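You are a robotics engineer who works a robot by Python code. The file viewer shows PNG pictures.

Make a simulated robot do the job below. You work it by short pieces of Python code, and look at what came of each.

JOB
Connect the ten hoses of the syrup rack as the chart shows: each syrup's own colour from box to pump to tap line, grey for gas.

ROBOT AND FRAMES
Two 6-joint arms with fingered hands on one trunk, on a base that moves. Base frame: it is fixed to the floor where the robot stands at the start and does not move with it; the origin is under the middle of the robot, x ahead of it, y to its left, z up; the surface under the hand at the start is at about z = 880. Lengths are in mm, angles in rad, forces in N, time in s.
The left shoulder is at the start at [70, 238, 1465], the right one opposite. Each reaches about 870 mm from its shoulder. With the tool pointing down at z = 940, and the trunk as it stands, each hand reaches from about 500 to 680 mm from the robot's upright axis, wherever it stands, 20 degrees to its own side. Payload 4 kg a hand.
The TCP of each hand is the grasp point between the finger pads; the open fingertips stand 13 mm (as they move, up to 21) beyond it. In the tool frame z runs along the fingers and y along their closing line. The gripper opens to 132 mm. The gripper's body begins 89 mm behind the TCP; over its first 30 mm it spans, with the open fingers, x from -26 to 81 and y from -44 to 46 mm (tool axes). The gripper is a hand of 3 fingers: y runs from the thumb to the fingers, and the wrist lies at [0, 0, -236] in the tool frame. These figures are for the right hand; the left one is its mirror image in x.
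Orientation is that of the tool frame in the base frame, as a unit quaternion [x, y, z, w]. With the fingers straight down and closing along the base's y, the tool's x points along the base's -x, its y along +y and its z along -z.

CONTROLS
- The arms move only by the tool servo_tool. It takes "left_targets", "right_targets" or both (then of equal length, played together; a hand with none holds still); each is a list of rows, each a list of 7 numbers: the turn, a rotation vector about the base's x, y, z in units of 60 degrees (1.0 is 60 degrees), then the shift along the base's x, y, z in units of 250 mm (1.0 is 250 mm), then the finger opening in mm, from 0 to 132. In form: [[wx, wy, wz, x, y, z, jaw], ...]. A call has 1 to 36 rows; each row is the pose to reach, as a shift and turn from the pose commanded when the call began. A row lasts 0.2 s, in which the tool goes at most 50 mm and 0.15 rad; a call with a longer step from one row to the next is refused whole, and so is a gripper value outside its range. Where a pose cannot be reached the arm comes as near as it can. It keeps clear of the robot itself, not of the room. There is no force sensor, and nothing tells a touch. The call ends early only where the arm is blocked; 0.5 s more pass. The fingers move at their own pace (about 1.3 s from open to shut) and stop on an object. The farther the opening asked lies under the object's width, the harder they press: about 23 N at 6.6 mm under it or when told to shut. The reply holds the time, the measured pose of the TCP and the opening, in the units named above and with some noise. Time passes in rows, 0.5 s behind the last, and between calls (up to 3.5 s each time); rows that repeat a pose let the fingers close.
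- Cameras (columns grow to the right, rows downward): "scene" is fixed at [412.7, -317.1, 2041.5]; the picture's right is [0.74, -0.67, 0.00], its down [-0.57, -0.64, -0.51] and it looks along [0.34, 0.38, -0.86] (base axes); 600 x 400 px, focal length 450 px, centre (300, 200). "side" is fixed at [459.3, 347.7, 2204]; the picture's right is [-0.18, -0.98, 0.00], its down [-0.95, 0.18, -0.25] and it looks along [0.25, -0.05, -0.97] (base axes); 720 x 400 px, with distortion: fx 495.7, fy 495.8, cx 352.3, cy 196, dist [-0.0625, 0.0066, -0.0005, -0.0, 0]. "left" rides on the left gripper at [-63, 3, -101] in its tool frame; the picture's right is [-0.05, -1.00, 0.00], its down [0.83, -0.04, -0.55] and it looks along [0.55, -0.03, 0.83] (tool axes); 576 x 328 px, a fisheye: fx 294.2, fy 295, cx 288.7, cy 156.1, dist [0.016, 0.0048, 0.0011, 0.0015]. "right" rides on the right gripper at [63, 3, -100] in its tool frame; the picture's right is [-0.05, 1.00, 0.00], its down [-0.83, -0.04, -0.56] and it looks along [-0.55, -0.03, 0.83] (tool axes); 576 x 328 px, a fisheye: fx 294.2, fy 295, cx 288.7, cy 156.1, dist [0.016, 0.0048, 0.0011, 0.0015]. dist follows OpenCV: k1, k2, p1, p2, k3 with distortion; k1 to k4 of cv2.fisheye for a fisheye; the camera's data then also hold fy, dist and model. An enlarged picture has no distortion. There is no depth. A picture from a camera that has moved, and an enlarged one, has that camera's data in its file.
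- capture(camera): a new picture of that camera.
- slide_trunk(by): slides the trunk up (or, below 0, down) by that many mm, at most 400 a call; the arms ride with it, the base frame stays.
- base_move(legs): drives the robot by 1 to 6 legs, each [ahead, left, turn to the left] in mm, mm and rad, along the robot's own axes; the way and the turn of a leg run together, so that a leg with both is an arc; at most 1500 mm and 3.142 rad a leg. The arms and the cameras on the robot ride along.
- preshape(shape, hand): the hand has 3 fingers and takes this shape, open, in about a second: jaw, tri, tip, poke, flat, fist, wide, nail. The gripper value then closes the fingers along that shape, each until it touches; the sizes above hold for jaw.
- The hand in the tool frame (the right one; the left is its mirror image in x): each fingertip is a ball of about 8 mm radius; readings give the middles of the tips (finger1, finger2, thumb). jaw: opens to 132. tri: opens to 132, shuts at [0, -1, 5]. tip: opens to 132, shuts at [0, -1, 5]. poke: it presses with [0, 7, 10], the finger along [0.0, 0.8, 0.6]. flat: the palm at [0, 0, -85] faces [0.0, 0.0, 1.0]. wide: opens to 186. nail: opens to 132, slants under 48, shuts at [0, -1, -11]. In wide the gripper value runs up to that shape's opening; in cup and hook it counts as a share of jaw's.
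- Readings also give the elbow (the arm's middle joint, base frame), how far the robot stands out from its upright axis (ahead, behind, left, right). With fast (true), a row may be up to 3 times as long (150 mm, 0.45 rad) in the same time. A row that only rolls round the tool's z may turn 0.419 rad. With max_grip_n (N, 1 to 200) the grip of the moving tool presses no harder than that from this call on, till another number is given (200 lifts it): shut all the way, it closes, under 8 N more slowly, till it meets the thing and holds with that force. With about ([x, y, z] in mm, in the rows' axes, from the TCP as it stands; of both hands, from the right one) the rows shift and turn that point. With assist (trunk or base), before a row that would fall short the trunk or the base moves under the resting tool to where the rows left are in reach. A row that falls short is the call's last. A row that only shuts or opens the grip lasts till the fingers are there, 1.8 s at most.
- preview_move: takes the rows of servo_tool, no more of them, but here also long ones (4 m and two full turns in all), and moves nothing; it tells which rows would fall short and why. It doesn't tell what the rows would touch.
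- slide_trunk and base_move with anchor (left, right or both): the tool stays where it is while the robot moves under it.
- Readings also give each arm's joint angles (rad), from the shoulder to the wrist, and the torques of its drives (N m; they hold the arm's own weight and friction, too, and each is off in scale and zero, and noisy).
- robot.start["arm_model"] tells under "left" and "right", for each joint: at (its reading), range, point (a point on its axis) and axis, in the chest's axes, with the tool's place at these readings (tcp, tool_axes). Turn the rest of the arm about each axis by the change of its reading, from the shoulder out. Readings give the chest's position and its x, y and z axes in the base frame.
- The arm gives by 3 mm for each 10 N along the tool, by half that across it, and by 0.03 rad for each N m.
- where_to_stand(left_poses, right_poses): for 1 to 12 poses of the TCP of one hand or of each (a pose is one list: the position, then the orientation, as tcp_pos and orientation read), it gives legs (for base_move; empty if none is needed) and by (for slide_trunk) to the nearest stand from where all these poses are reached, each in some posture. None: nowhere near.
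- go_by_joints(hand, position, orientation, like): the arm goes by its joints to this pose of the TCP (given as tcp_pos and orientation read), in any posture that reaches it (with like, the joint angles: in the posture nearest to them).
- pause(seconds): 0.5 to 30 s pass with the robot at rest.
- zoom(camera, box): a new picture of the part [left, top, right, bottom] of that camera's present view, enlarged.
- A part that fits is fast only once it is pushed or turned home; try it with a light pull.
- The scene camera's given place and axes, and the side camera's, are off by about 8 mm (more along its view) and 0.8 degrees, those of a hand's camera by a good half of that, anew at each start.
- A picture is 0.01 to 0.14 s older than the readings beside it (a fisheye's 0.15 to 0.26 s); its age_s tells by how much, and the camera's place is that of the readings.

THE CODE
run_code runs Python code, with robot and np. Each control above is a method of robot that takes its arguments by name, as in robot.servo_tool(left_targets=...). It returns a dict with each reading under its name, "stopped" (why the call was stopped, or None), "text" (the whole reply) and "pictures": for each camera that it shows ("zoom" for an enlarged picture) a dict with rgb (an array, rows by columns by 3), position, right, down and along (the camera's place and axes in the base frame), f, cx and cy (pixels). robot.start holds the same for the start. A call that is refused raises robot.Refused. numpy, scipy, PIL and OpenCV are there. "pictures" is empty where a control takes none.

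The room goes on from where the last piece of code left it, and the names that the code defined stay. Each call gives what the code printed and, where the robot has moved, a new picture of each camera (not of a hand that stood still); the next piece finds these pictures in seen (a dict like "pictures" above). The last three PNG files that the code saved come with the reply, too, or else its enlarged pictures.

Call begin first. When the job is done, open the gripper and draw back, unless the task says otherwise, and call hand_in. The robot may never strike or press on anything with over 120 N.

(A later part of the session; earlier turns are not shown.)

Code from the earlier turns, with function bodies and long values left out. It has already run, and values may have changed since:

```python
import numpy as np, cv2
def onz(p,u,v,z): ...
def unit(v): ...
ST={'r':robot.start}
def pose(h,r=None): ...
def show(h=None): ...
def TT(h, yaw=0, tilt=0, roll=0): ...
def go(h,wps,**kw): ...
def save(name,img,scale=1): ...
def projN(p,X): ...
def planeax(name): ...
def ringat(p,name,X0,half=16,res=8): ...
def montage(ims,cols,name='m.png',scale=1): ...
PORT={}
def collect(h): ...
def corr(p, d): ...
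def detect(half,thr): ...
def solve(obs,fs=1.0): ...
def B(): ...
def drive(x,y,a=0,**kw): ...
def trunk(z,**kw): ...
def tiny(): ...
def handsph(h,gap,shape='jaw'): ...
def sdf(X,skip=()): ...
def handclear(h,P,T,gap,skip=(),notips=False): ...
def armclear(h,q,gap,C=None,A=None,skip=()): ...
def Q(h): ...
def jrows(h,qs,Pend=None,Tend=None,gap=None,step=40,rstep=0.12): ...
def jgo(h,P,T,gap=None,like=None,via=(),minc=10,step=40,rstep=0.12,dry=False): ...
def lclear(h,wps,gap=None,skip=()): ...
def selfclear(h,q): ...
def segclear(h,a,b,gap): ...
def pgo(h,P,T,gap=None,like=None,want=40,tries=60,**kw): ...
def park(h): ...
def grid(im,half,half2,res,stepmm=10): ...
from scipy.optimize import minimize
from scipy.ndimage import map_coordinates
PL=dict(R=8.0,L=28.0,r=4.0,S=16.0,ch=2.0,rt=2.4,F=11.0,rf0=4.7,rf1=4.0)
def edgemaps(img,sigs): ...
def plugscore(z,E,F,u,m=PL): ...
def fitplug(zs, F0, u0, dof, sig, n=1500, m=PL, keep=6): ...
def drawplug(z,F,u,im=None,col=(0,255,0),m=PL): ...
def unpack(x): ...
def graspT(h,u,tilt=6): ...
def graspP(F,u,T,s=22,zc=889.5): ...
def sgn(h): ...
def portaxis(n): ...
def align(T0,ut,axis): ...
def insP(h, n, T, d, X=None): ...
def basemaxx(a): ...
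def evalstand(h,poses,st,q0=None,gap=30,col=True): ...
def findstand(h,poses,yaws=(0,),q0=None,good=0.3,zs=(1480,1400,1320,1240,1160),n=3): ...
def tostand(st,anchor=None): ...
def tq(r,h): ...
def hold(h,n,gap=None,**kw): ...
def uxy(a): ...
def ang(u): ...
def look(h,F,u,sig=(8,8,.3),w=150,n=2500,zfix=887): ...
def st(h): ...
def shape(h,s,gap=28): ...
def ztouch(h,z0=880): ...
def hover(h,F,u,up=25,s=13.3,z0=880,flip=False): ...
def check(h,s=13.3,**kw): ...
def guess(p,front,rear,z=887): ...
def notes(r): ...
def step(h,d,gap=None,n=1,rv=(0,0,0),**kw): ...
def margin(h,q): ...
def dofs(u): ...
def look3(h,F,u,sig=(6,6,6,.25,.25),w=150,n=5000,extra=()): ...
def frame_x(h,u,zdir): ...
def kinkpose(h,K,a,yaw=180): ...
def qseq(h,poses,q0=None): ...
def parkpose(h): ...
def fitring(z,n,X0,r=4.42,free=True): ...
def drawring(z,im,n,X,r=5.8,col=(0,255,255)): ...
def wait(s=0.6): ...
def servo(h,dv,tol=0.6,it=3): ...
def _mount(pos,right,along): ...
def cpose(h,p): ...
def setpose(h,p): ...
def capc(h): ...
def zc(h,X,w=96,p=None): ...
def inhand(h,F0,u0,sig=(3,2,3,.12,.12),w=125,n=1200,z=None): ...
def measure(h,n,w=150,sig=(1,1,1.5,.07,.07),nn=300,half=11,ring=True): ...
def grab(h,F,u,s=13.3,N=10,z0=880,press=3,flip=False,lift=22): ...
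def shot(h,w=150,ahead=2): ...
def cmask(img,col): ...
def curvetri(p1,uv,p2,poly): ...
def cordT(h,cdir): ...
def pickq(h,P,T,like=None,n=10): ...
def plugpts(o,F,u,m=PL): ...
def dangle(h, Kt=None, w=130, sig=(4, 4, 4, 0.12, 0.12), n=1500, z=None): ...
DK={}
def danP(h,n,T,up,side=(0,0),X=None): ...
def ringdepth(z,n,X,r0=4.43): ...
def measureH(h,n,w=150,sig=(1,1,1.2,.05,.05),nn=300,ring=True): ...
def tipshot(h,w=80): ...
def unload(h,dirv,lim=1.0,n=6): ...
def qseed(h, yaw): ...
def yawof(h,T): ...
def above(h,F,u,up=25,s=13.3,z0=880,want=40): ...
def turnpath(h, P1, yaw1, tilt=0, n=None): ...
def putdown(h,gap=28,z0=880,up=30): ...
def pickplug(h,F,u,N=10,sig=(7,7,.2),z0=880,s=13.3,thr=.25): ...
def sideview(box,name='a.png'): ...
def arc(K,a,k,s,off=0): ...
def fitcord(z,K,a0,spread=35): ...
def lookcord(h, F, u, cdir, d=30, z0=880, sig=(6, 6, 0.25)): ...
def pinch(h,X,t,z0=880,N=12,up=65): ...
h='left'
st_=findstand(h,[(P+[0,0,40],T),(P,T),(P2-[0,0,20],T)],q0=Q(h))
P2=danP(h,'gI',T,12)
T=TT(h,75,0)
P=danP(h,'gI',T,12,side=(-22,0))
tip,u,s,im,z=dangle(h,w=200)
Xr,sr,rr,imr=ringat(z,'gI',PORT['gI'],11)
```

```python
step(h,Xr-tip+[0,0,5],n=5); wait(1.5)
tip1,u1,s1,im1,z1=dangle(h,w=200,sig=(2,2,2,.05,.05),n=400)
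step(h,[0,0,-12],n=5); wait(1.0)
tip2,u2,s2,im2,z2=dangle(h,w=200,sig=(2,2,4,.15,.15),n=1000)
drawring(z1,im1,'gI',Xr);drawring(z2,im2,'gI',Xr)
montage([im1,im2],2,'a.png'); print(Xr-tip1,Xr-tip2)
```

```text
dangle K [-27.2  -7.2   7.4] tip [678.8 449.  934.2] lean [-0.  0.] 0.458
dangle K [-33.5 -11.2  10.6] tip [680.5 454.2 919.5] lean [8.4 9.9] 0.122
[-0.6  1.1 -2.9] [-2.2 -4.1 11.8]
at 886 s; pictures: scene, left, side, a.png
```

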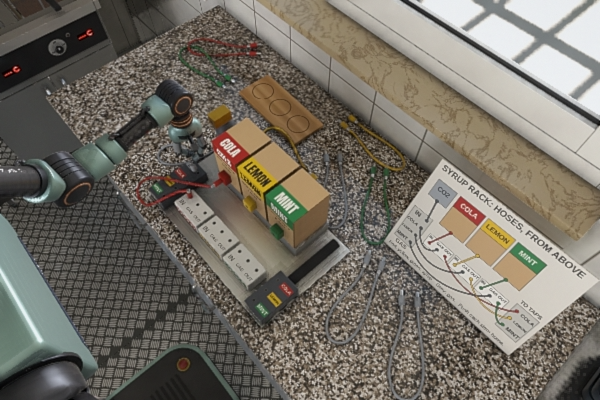

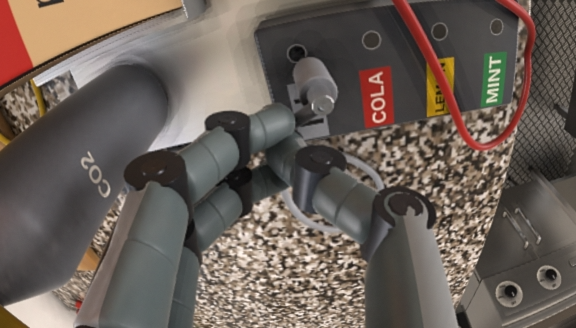

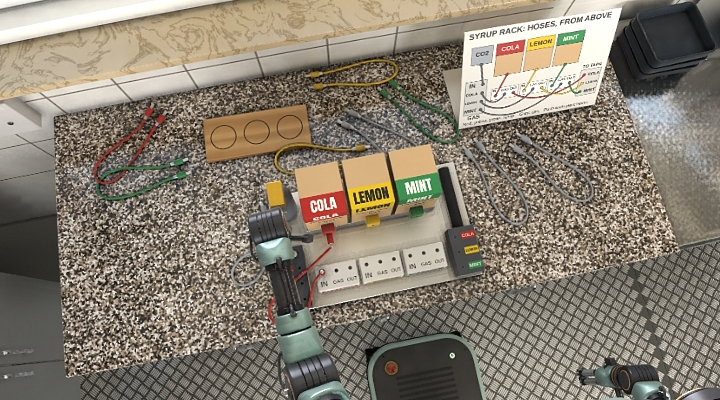

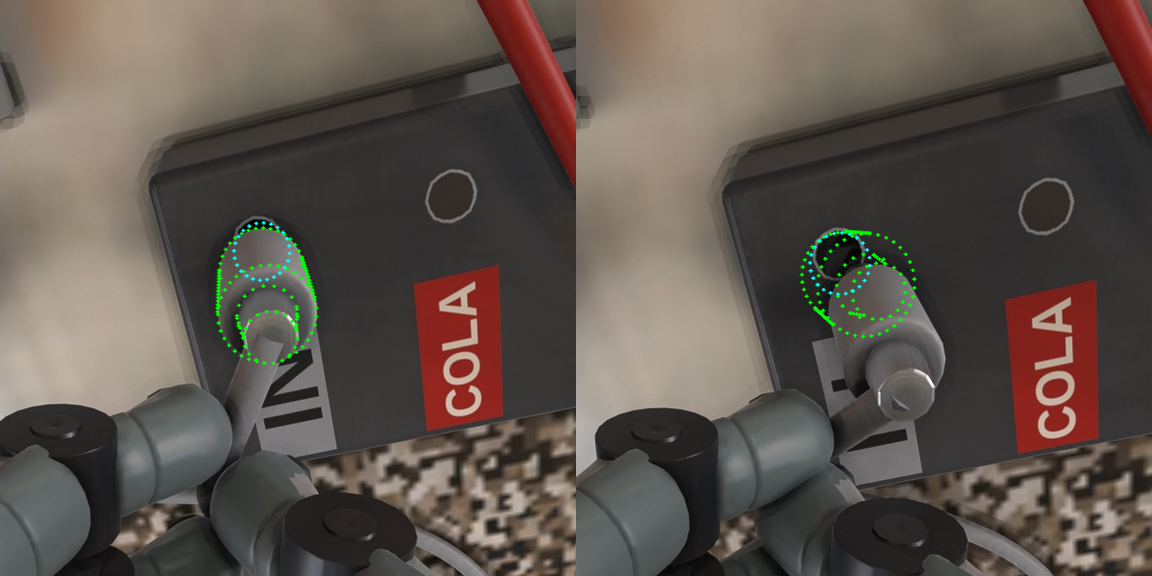

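```python
X2,s_,r_,_=ringat(z2,'gI',PORT['gI'],11); X2f,rr,ss=fitring(z2,'gI',X2); print('ring2',X2,X2f,rr,ss)
for zz in (z,z1,z2):
    out=[]
    for n in ('gI','gC','gL'):
        Xa,sa,ra,_=ringat(zz,n,PORT[n],9); Xf,rf,sf=fitring(zz,n,Xa); out.append((n,Xf.round(1).tolist(),round(rf,2),round(sf,2)))
    print(zz['position'],out)
best=[]
for dx,dy in ((-.2,.0),(-.25,.15),(-.15,-.1),(-.3,-.1)):
    u0=unit([-dx,-dy,-1]); F,u,s=fitplug(z2,X2f+[0,4,0]-16*u0,u0,dofs(u0),(3,3,3,.15,.15),n=1500); best.append((s,F,u)); print(s,F+16*u,np.degrees(u[:2]))
s,F,u=max(best,key=lambda t:t[0]); save('a.png',drawplug(z2,F,u),1.5)
```

```text
ring2 [678.2 448.2 931.3] [678.2 448.3 931.3] 4.31924892402197 0.6008443640819817
[ 653.1  412.8 1102.2] [('gI', [678.3, 450.1, 931.3], np.float64(4.39), np.float64(0.71)), ('gC', [638.1, 449.6, 931.0], np.float64(4.75), np.float64(0.61)), ('gL', [597.9, 449.6, 930.2], np.float64(4.79), np.float64(0.59))]
[ 676.5  410.6 1093.5] [('gI', [678.8, 448.4, 931.3], np.float64(4.9), np.float64(0.28)), ('gC', [638.6, 447.5, 931.0], np.float64(4.74), np.float64(0.61)), ('gL', [591.3, 452.3, 930.2], np.float64(4.42), np.float64(0.0))]
[ 675.8  411.7 1080.6] [('gI', [678.2, 448.3, 931.3], np.float64(4.32), np.float64(0.6)), ('gC', [638.4, 447.9, 931.0], np.float64(4.72), np.float64(0.6)), ('gL', [604.2, 447.8, 930.2], np.float64(4.42), np.float64(0.0))]
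0.458 [674.9 454.4 930.1] [ 3.6 -2.9]
0.459 [675.  454.4 929.7] [ 3.7 -3. ]
0.424 [674.7 454.3 931. ] [ 3.2 -2.4]
0.393 [674.9 454.3 930.2] [ 3.6 -2.9]
at 886 s; pictures: a.png
```

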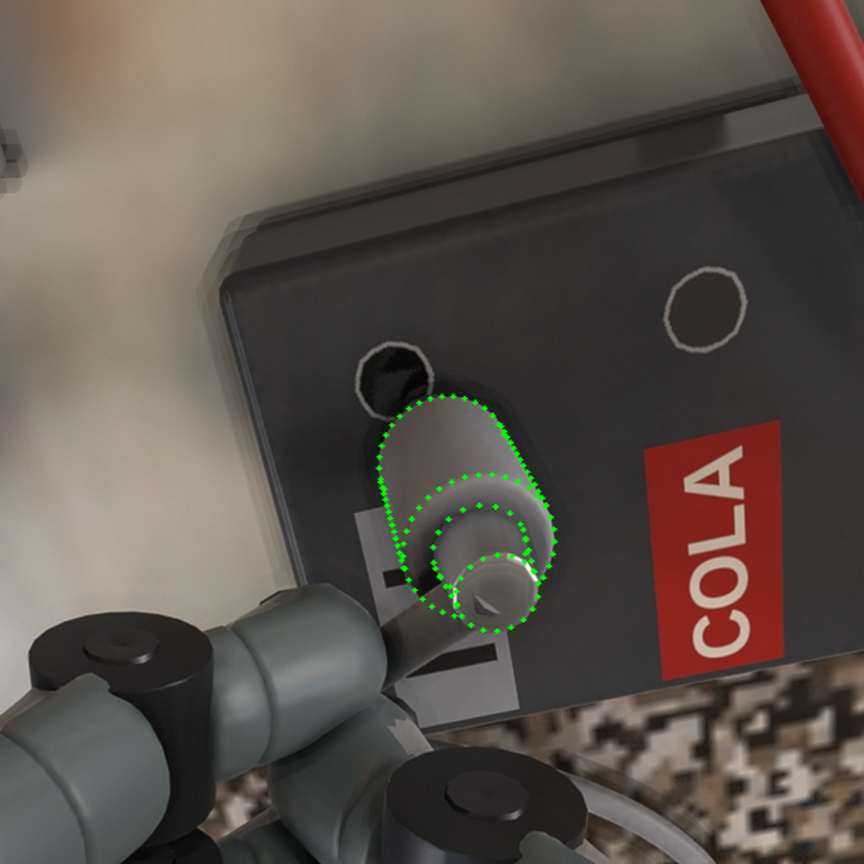

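```python
step(h,[0,0,14],n=5); wait(2)
DK[h]=np.array([-27.2,-7.2,7.4])
ims=[]
for i in range(3):
    tip1,u1,s1,im1,z1=dangle(h,w=200,sig=(3,3,3,.06,.06),n=800)
    Xa,sa,ra,_=ringat(z1,'gC',PORT['gC'],9); Xf,rf,sf=fitring(z1,'gC',Xa); Hh=Xf+[40,0.4,0.3]
    print('hole-tip',Hh-tip1,rf); drawring(z1,im1,'gI',Hh,r=4.45); ims.append(im1[150:450,130:430]); wait(0.5)
montage(ims,3,'a.png',1.5)
```

```text
dangle K [-32.1  -8.4   7.6] tip [677.5 449.3 938.8] lean [1.8 3.7] 0.097
hole-tip [ 0.6 -0.  -7.5] 4.754994379298063
dangle K [-27.3  -6.2   7.1] tip [678.6 447.  939.3] lean [-0.8 -3.2] 0.113
hole-tip [-0.4  2.3 -8. ] 4.747795033732918
dangle K [-22.2  -3.2   5.6] tip [686.9 451.2 941. ] lean [ 3.7 -3.3] 0.117
hole-tip [-8.7 -1.9 -9.7] 4.756189416867581
at 893 s; pictures: scene, left, side, a.png
```

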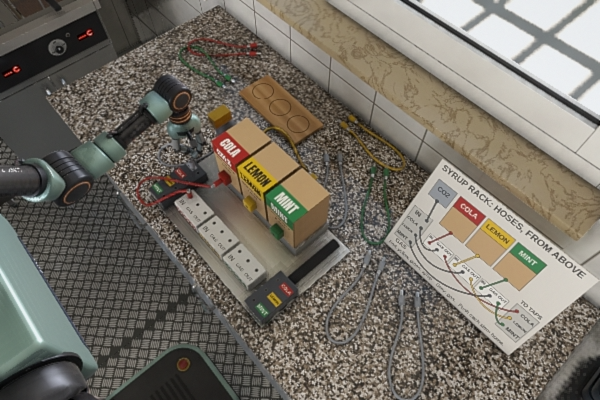

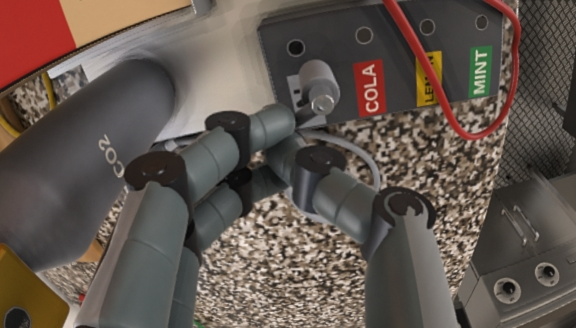

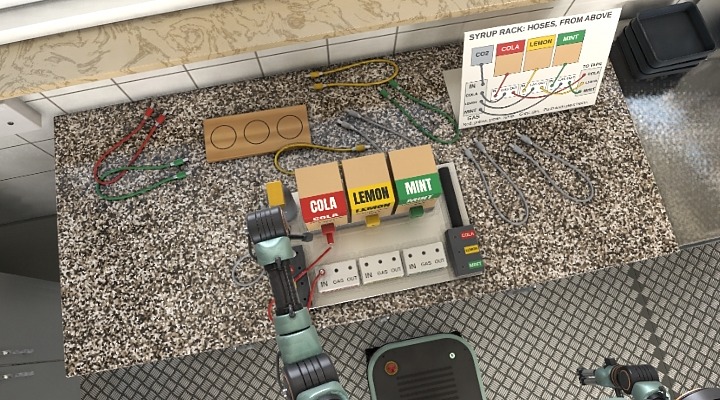

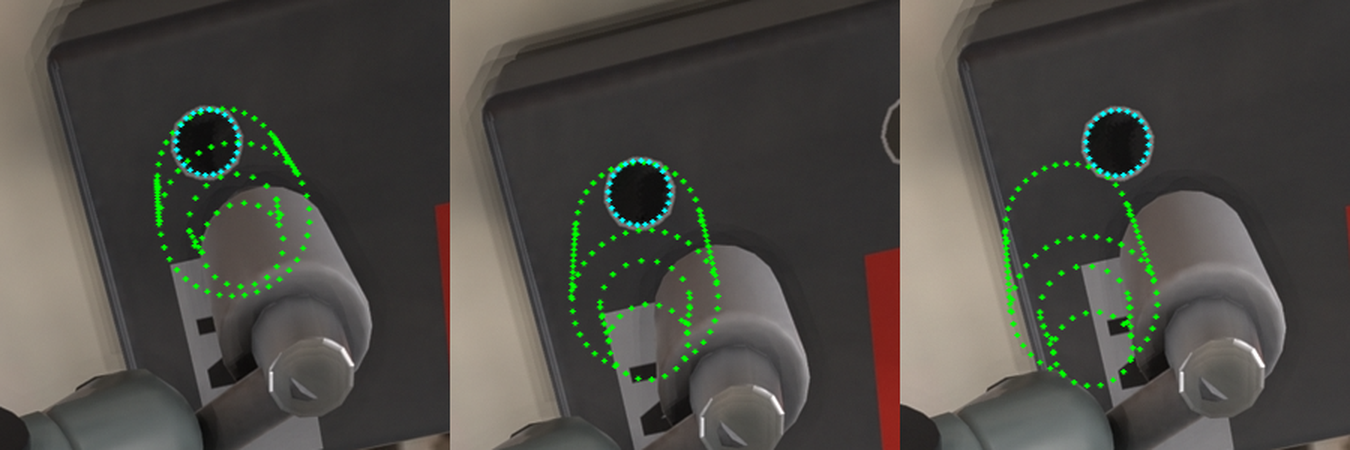

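```python
def dangle2(h,w=200,z=None,K0=None,sig=(7,7,6),n=2500):
    P,T=pose(h); Kt=DK[h] if K0 is None else np.array(K0,float); LL=PL['L']+PL['F']
    z=z or zc(h,P+T@Kt-[0,0,18],w); P,T=z['tool']; u0=np.array([0,0,-1.])
    F,u,s=fitplug(z,P+T@Kt+LL*u0,u0,dofs(u0)[:3],sig,n=n,keep=6)
    Fv,sv=F,s
    F,u,s=fitplug(z,F,u0,dofs(u0),(1.5,1.5,2,.06,.06),n=400,keep=4)
    DK[h]=T.T@(F-LL*u-P); tip=F+PL['S']*u
    print('dangle K',DK[h],'tip',tip,'lean',np.degrees(u[:2]),s,'| if upright',Fv-[0,0,16],sv)
    return tip,u,s,drawplug(z,F,u),z
tip1,u1,s1,im1,z1=dangle2(h,K0=[-20,-14,0])
Xa,sa,ra,_=ringat(z1,'gI',PORT['gI'],9); Xf,rf,sf=fitring(z1,'gI',Xa); print(Xf,rf,Xf-tip1)
save('a.png',im1,1.5); print(ST['r']['left_fingertips'],ST['r']['left_finger_gap'])
```

```text
dangle K [-21.9 -15.5  -0.3] tip [671.3 457.2 946.6] lean [-0.5 -0.4] 0.436 | if upright [671.5 457.5 945.9] 0.43
[678.3 449.4 931.3] 4.390412566018128 [  6.9  -7.9 -15.2]
[[-12.2, 2.4, 5.7], [12.5, -0.3, 3.2], [-0.5, -3.1, 2.7]] 0.1
at 893 s; pictures: a.png
```

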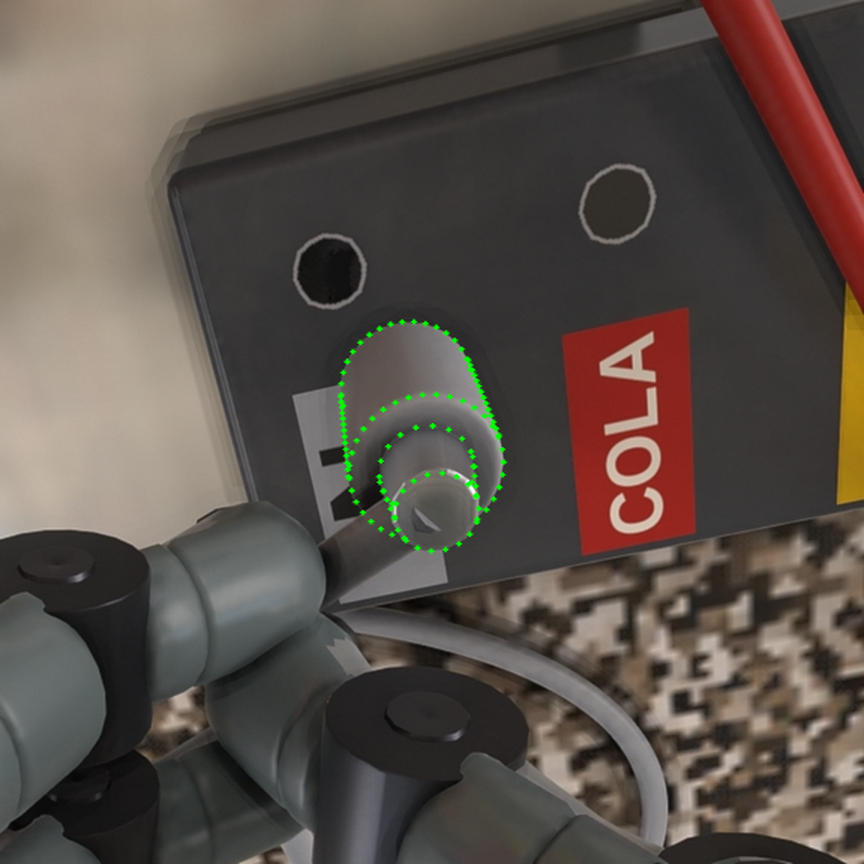

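```python
def relhole(z,n,ref):
    Xa,sa,ra,_=ringat(z,ref,PORT[ref],9); Xf,rf,sf=fitring(z,ref,Xa); return Xf+OFF[(n,ref)],sf
OFF={}
Xa,_,_,_=ringat(z1,'gC',PORT['gC'],9); OFF[('gI','gC')]=Xf-fitring(z1,'gC',Xa)[0]; print(OFF)
step(h,Xf-tip1+[0,-0.3,4],n=8); wait(1.5)
tip2,u2,s2,im2,z2=dangle2(h,sig=(2,2,2),n=400)
Hh,sf=relhole(z2,'gI','gC'); print('hole-tip',Hh-tip2,sf); drawring(z2,im2,'gI',Hh,r=4.45)
save('a.png',im2,1.5); print(ST['r']['left_fingertips'],ST['r']['left_finger_gap'])
```

```text
{('gI', 'gC'): array([40.2,  0.4,  0.4])}
dangle K [-23.  -14.9  -1.8] tip [678.7 448.9 936.3] lean [-0.1  0.7] 0.477 | if upright [678.7 448.8 935.5] 0.458
hole-tip [-0.7  0.2 -5. ] 0.6197192752141346
[[-12.2, 2.4, 5.7], [12.5, -0.3, 3.2], [-0.5, -3.1, 2.7]] 0.1
at 896 s; pictures: scene, left, side, a.png
```

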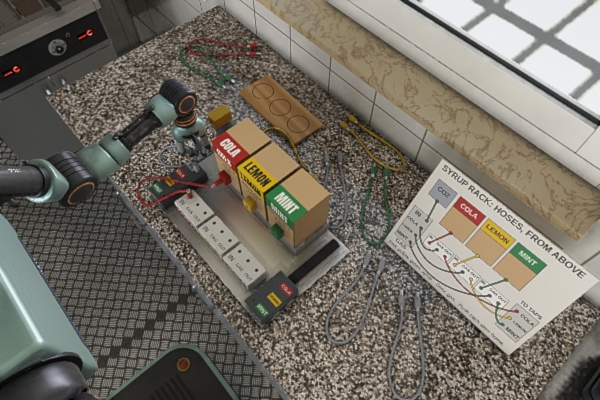

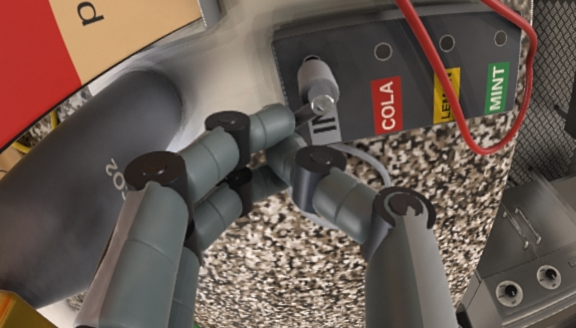

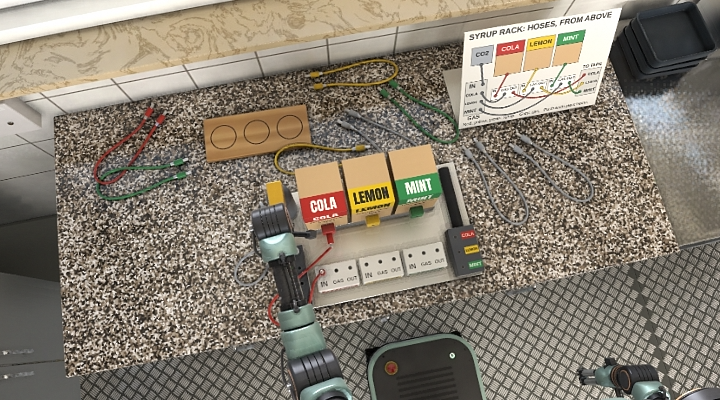

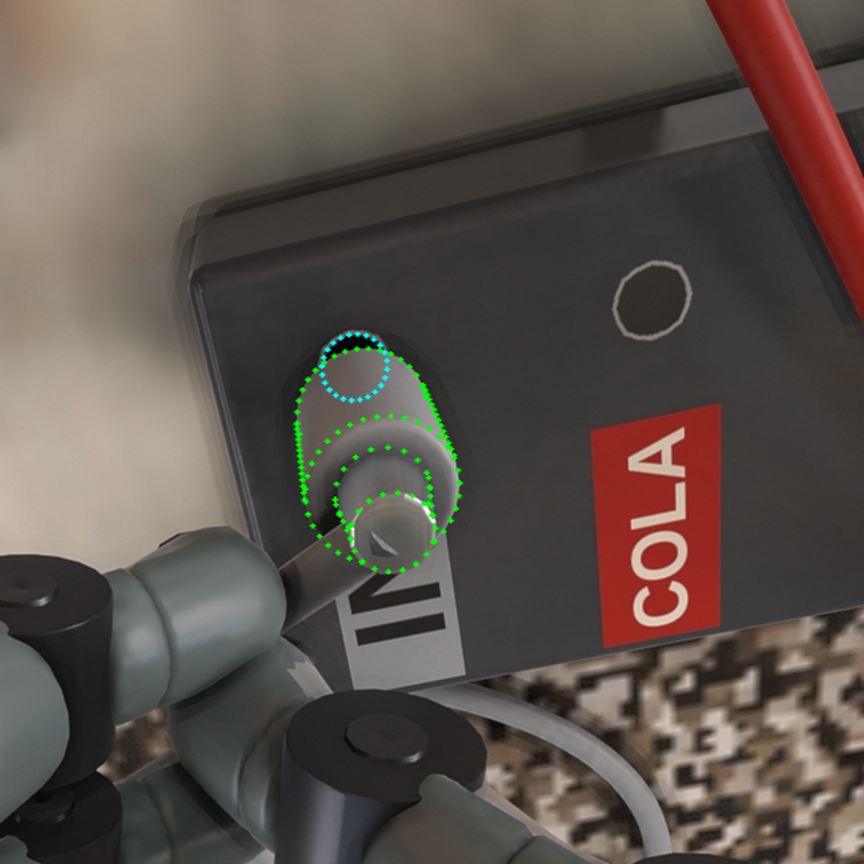

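```python
step(h,[-0.5,-0.2,-11],n=8); wait(1)
tip3,u3,s3,im3,z3=dangle2(h,sig=(3,3,3),n=800)
Hh,sf=relhole(z3,'gI','gC'); print('hole-tip',Hh-tip3,sf); drawring(z3,im3,'gI',Hh,r=4.45)
save('a.png',im3,1.5); print(ST['r']['left_fingertips'],ST['r']['left_finger_gap'])
```

```text
dangle K [-16.9 -14.5  -7.6] tip [677.7 446.  931.4] lean [-4.1 -8.1] 0.124 | if upright [679.8 449.9 925.3] 0.09
hole-tip [-0.2  3.7 -0.1] 0.6258490867149548
[[-11.5, 0.2, 2.4], [11.8, 1.5, 3.9], [0.2, -0.6, 2.1]] 0.1
at 901 s; pictures: scene, left, side, a.png
```

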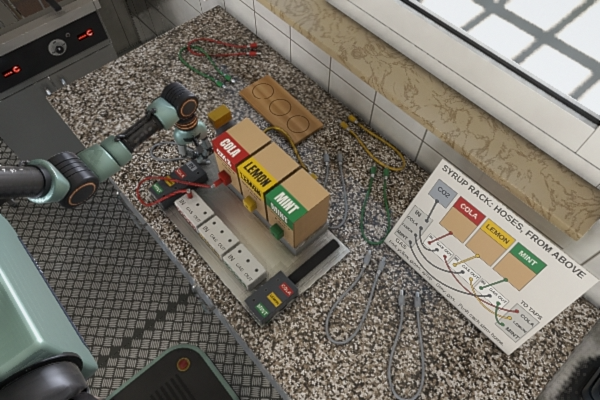

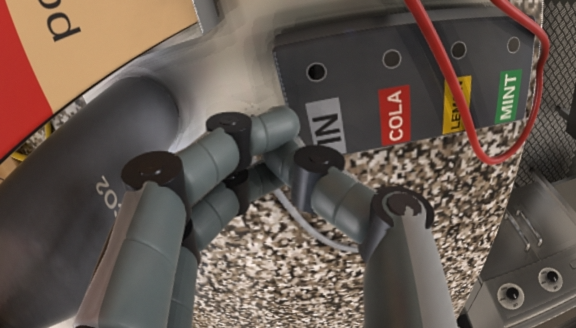

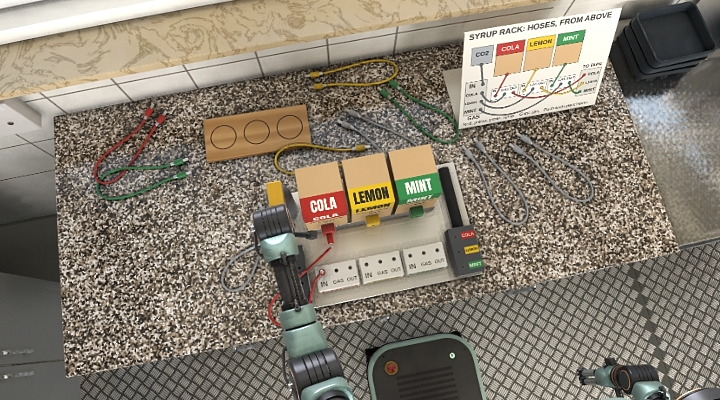

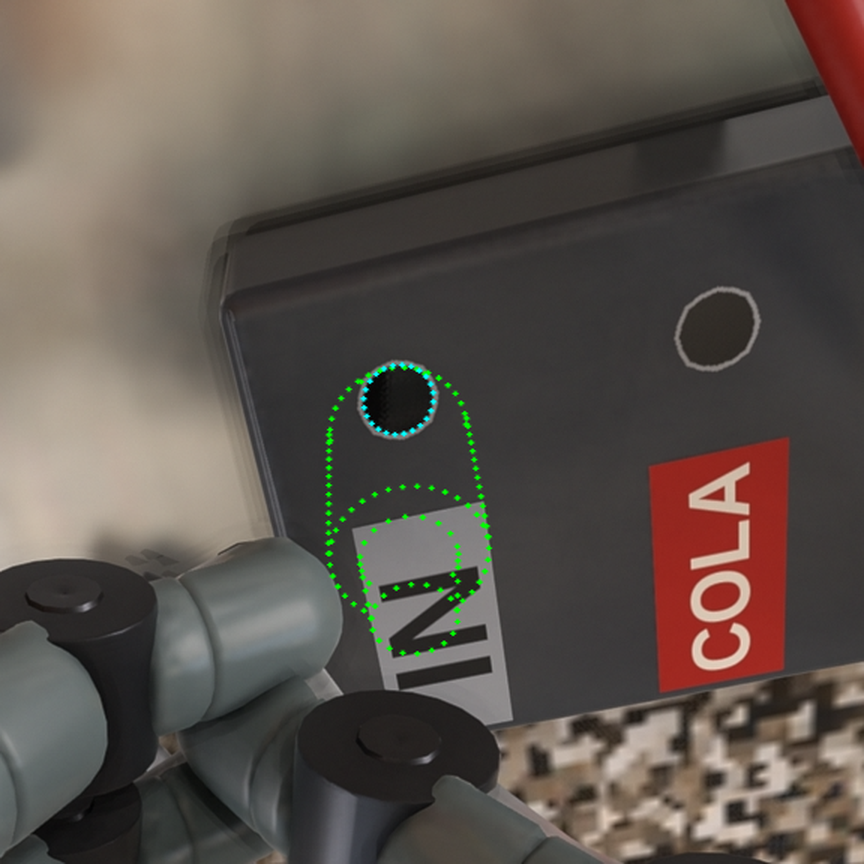

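```python
P0,T0=pose(h)
go(h,[([660,500,1060],T0)],gap=40)
shape(h,'nail',28)
go(h,[([640,620,1060],TT(h,20,0))])
p=capc(h); save('a.png',p['rgb'],2)
zs=sideview([180,180,340,340],'b.png')
```

```text
at 910 s; pictures: scene, left, side, a.png, b.png
```

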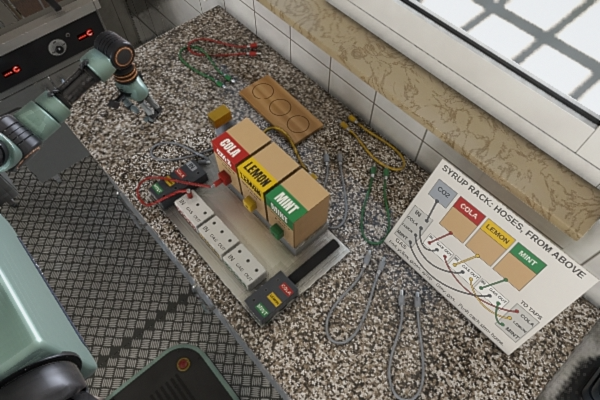

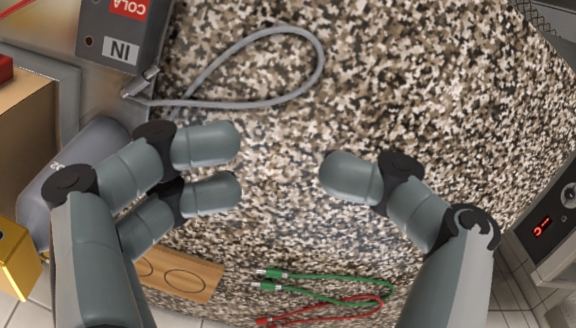

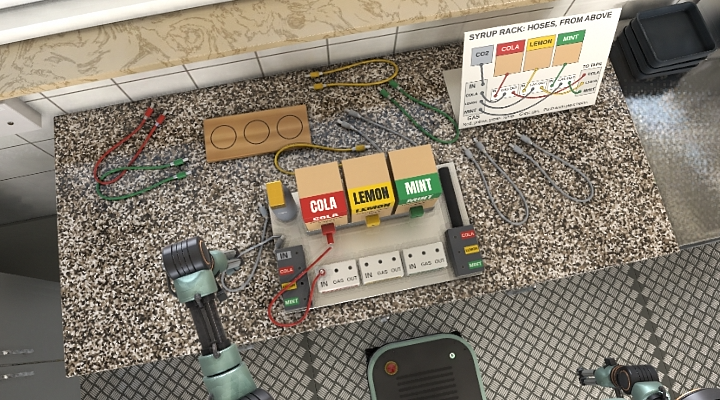

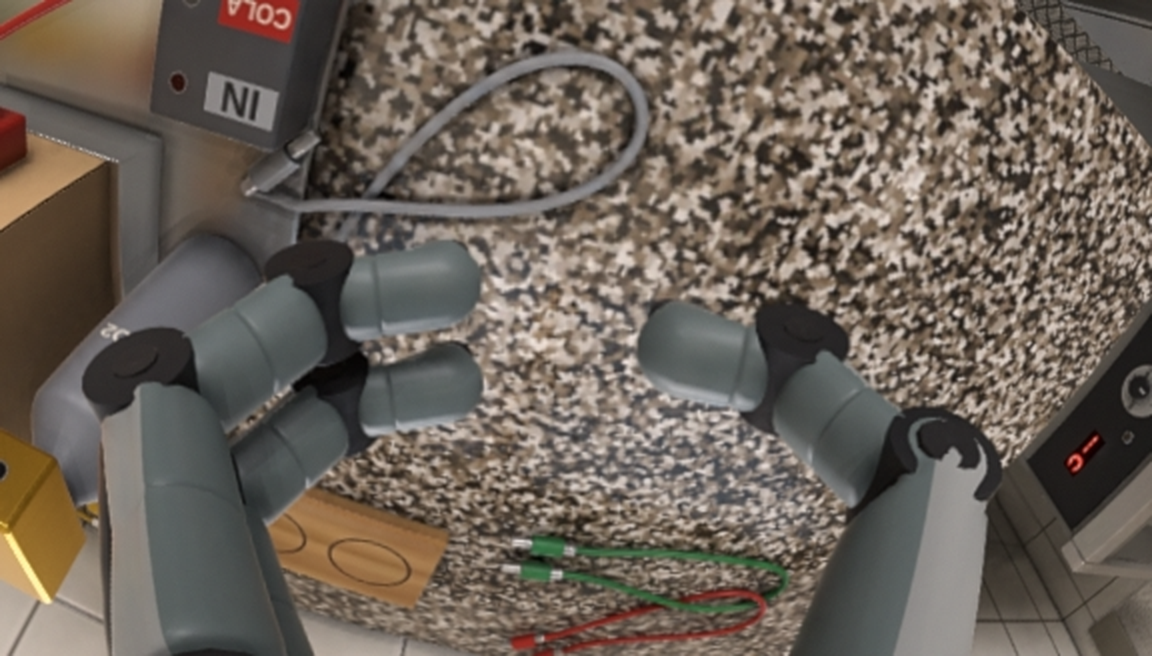

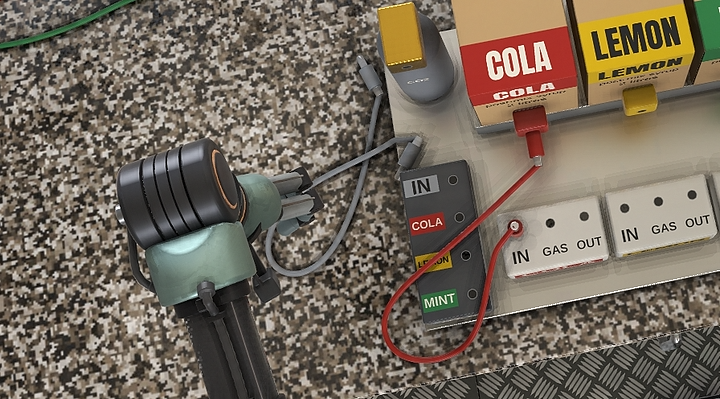

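```python
for uv in [(250,192),(300,206),(400,209),(450,211),(500,211),(560,202),(620,160),(640,110),(560,58),(440,120),(380,185)]:
    print(uv,onz(p,uv[0]/2,uv[1]/2,884))
print(onz(zs,362,58,887),onz(zs,378,95,887))
def findcord(z,X0,a0,offs=12,spread=24,half=22):
    X0=np.array(X0,float); ppm=z['f']/((X0-z['position'])@z['along']); Es=edgemaps(z['rgb'],[.5*ppm,.8]); s=np.arange(-half,half+1,1.5)
    nn=uxy(a0+90)
    def pts(x,off):
        k=x[1]/100; k=k if abs(k)>1e-5 else 1e-5; K=X0+x[2]*nn; th=x[0]+k*s
        X=np.c_[K[0]+(np.sin(th)-np.sin(x[0]))/k,K[1]-(np.cos(th)-np.cos(x[0]))/k,K[2]+0*s]; t=np.c_[np.cos(th),np.sin(th),0*th]
        v=X-z['position']; n=np.cross(v,t); n/=np.linalg.norm(n,axis=1)[:,None]
        return X+off*n,t
    def f(x,E):
        v=[]
        for off in (-2.95,2.95):
            X,t=pts(x,off); p=projN(z,X); b=projN(z,X+.3*t)-p; th=np.arctan2(b[:,0],-b[:,1]); co=[p[:,1]-.5,p[:,0]-.5]
            v.append(np.mean(map_coordinates(E[0],co,order=1)*np.cos(2*th)+map_coordinates(E[1],co,order=1)*np.sin(2*th)))
        return -(min(v)+np.mean(v))/2
    G=[np.array([np.radians(a0+da),k,o]) for da in np.arange(-spread,spread+1,3.) for k in (-1.5,-.75,0,.75,1.5) for o in np.arange(-offs,offs+.1,1.)]
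    G.sort(key=lambda x:f(x,Es[0])); out=[]
    for x in G[:4]:
        for E in Es: r=minimize(f,x,args=(E,),method='Nelder-Mead',options=dict(initial_simplex=np.vstack([x,x+np.diag([.02,.1,.5])]))); x=r.x
        out.append((r.fun,x))
    v,x=min(out,key=lambda t:t[0]); im=z['rgb'].copy()
    for off in (-2.95,2.95):
        for q in projN(z,pts(x,off)[0][::2]): cv2.circle(im,(int(q[0]),int(q[1])),1,(0,255,255),-1)
    X=X0+x[2]*nn; print('findcord',X,round(np.degrees(x[0])),round(-v,2))
    return X,uxy(np.degrees(x[0])),-v,im
```

```text
(250, 192) [745.4 474.6 884. ]
(300, 206) [743.3 505.8 884. ]
(400, 209) [725.1 560.5 884. ]
(450, 211) [716.5 585.9 884. ]
(500, 211) [706.9 610.2 884. ]
(560, 202) [690.6 636.7 884. ]
(620, 160) [658.3 655.3 884. ]
(640, 110) [631.4 653.5 884. ]
(560, 58) [623.2 609.  884. ]
(440, 120) [672.2 566.3 884. ]
(380, 185) [715.9 546.7 884. ]
[839.5 530.6 887. ] [794.2 519.1 887. ]
at 910 s; pictures: none, as the robot has not moved
```

```python
X0=np.array([712,597,884.]); t0=uxy(111); Pq,Tq=hover(h,X0,t0,0,0)
for st_ in ([150,105,0,1480],[150,105,0,1400],[200,280,0,1400]):
    m,qs=evalstand(h,[(Pq,Tq),(Pq+[0,150,40],Tq)],st_,qseed(h,111)); print(st_,round(m,2),None if qs is None else np.round(qs,2))
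drive(200,290,0); trunk(1420)
shape(h,'nail',17)
above(h,X0,t0,s=0,up=28); wait()
z=zc(h,X0,200); X,t,sc,im=findcord(z,X0,111); save('a.png',im)
```

```text
[150, 105, 0, 1480] -1.38 None
[150, 105, 0, 1400] -1.64 None
[200, 280, 0, 1400] 0.31 [[ 0.3  0.2  0.   1.3  0.2 -1.7  0.3]
 [ 0.4  0.5  0.   1.2  0.5 -1.6  0.2]]
base [198.7, 294.0, 0.004] None
findcord [711.7 596.9 884. ] 110 0.61
at 920 s; pictures: scene, right, left, side, a.png
```

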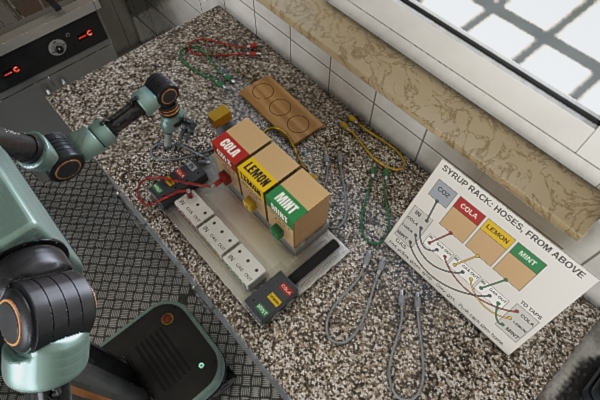

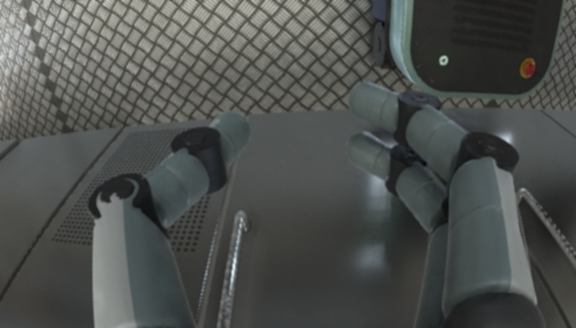

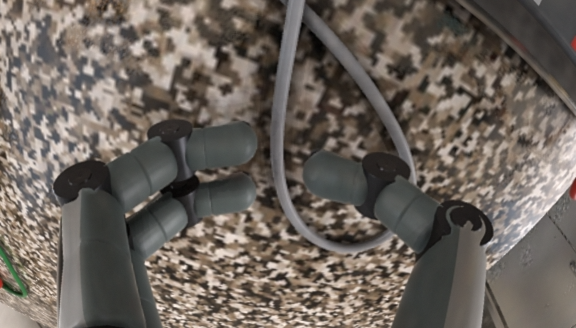

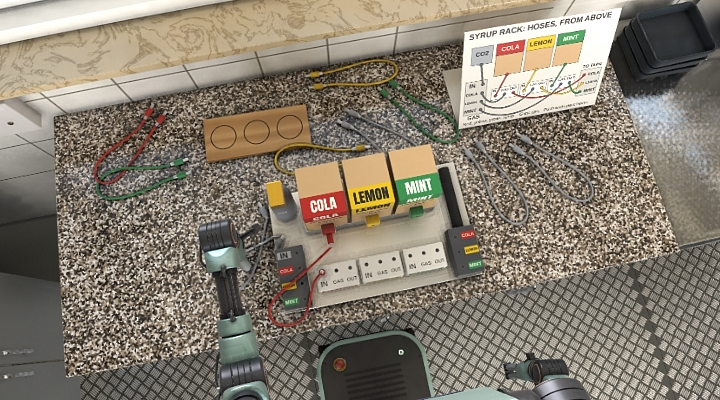

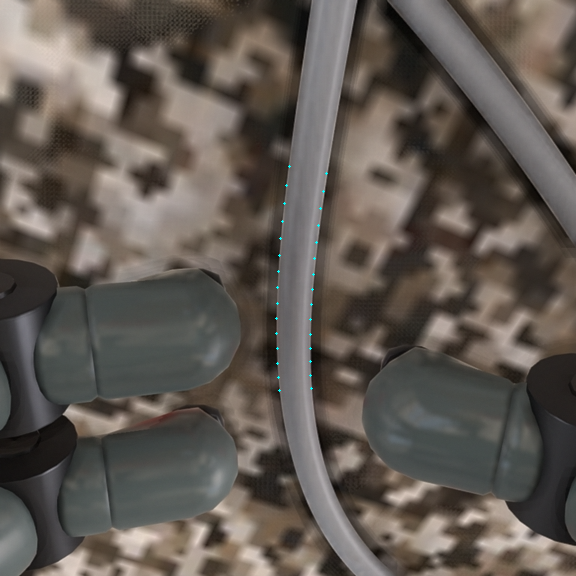

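```python
grab(h,X,t,s=0,N=12,lift=25,press=3.5)
P0,T0=pose(h)
go(h,[([700,690,915],TT(h,110,0)),([690,770,905],TT(h,150,0))],step=25,rstep=0.1)
putdown(h,gap=20,up=60)
P0,T0=pose(h); go(h,[([720,700,1040],TT(h,150,0))])
p=capc(h); save('a.png',p['rgb'],2)
```

```text
grab: down [712.6 595.8 876.5] want [711.7 596.9 877. ] gap 0.2 0.2 [[-11.9, 5.3, -11.3], [11.8, 5.3, -10.9], [0.1, -11.1, -11.6]]
at 932 s; pictures: scene, left, side, a.png
```

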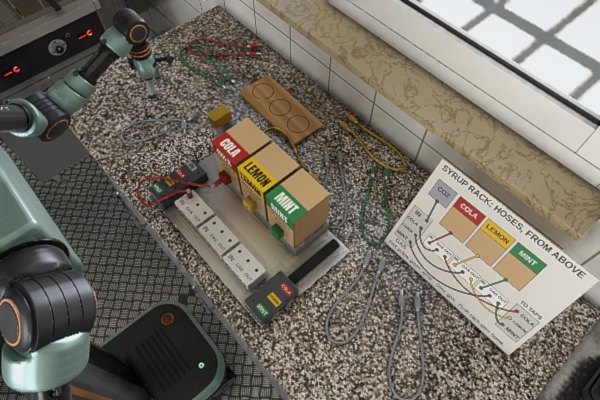

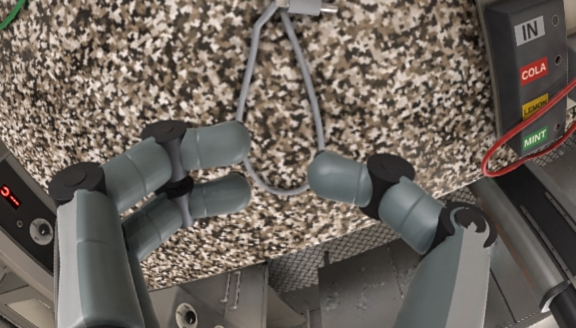

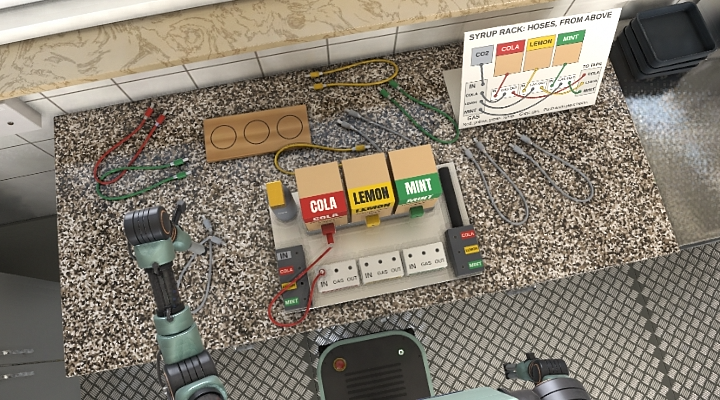

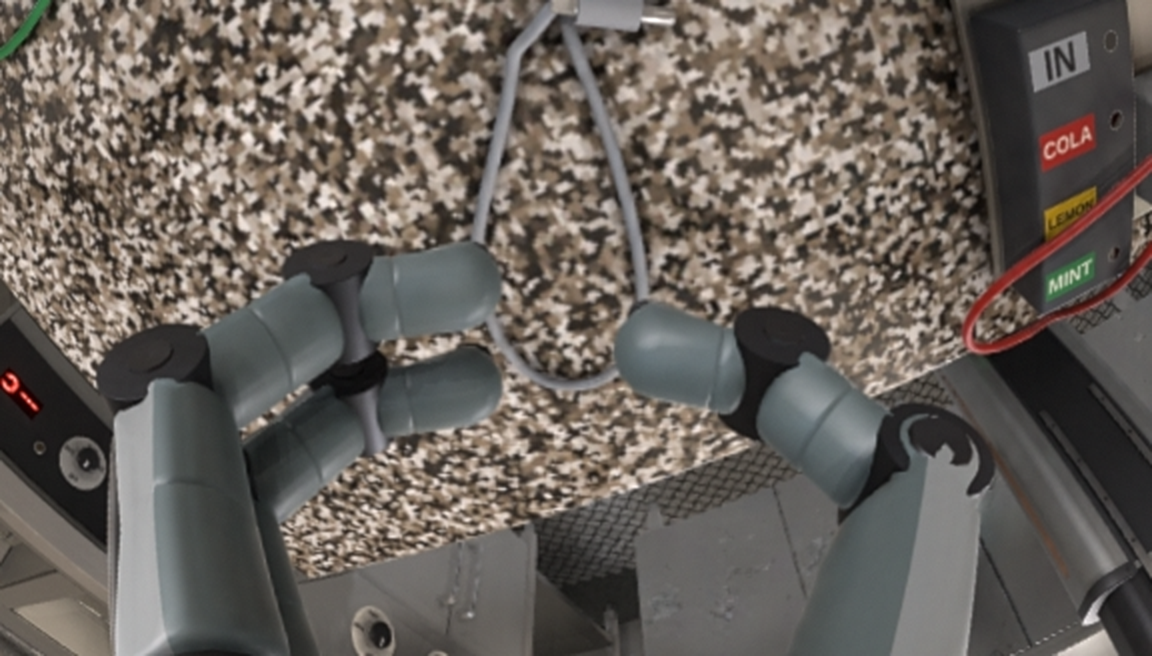

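```python
go(h,[([765,690,1000],TT(h,150,0))]); wait()
p=capc(h); save('a.png',p['rgb'],2)
```

```text
at 934 s; pictures: scene, left, side, a.png
```

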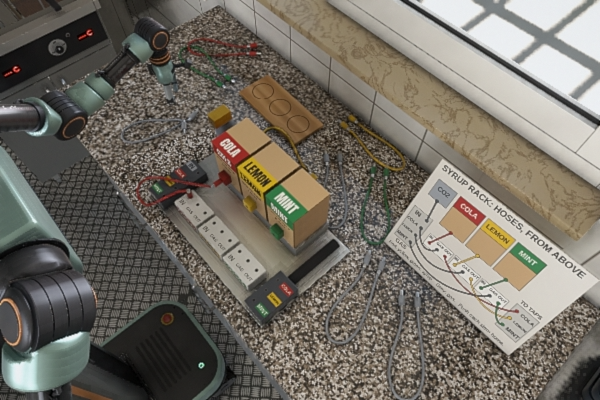

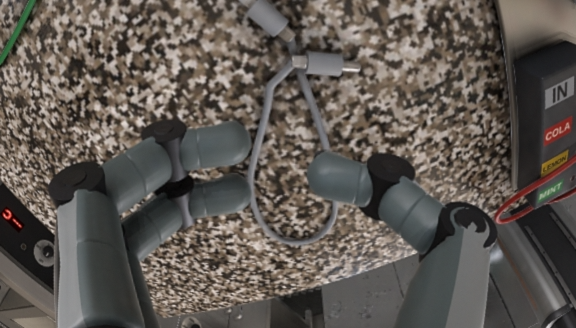

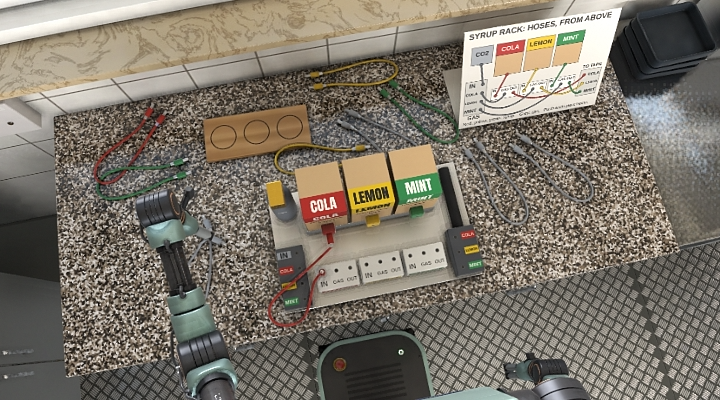

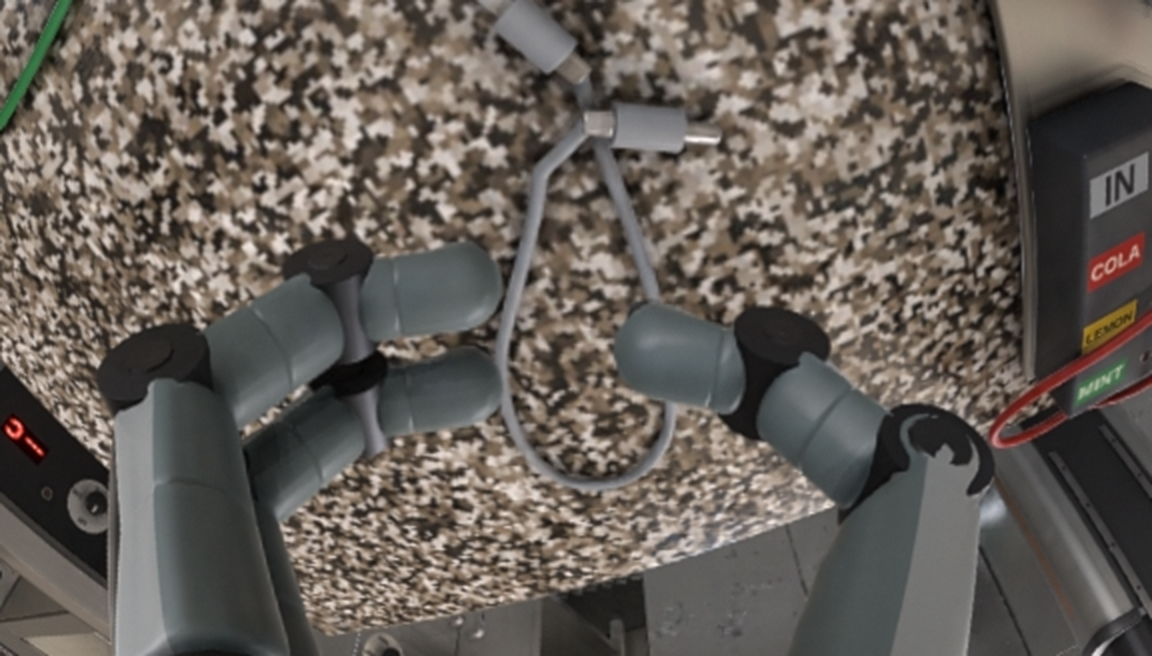

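```python
K=onz(p,585/2,125/2,890); J=onz(p,540/2,178/2,885); J2=onz(p,522/2,258/2,884); print(K,J,J2,np.linalg.norm(J-K),ang(J2-J))
t0=unit((J2-J)*[1,1,0]); X0=J+12.5*t0; X0[2]=884
above(h,X0,t0,s=0,up=28); wait()
z=zc(h,X0-12*t0,220); X,t,sc,im=findcord(z,X0,ang(t0),offs=5,spread=12,half=10); save('a.png',im,1.5)
```

```text
[767.2 678.6 890. ] [755.  704.2 885. ] [727.2 728.2 884. ] 28.778078732088858 139.15798953802866
findcord [746.3 713.3 884. ] 142 0.56
at 936 s; pictures: scene, left, side, a.png
```

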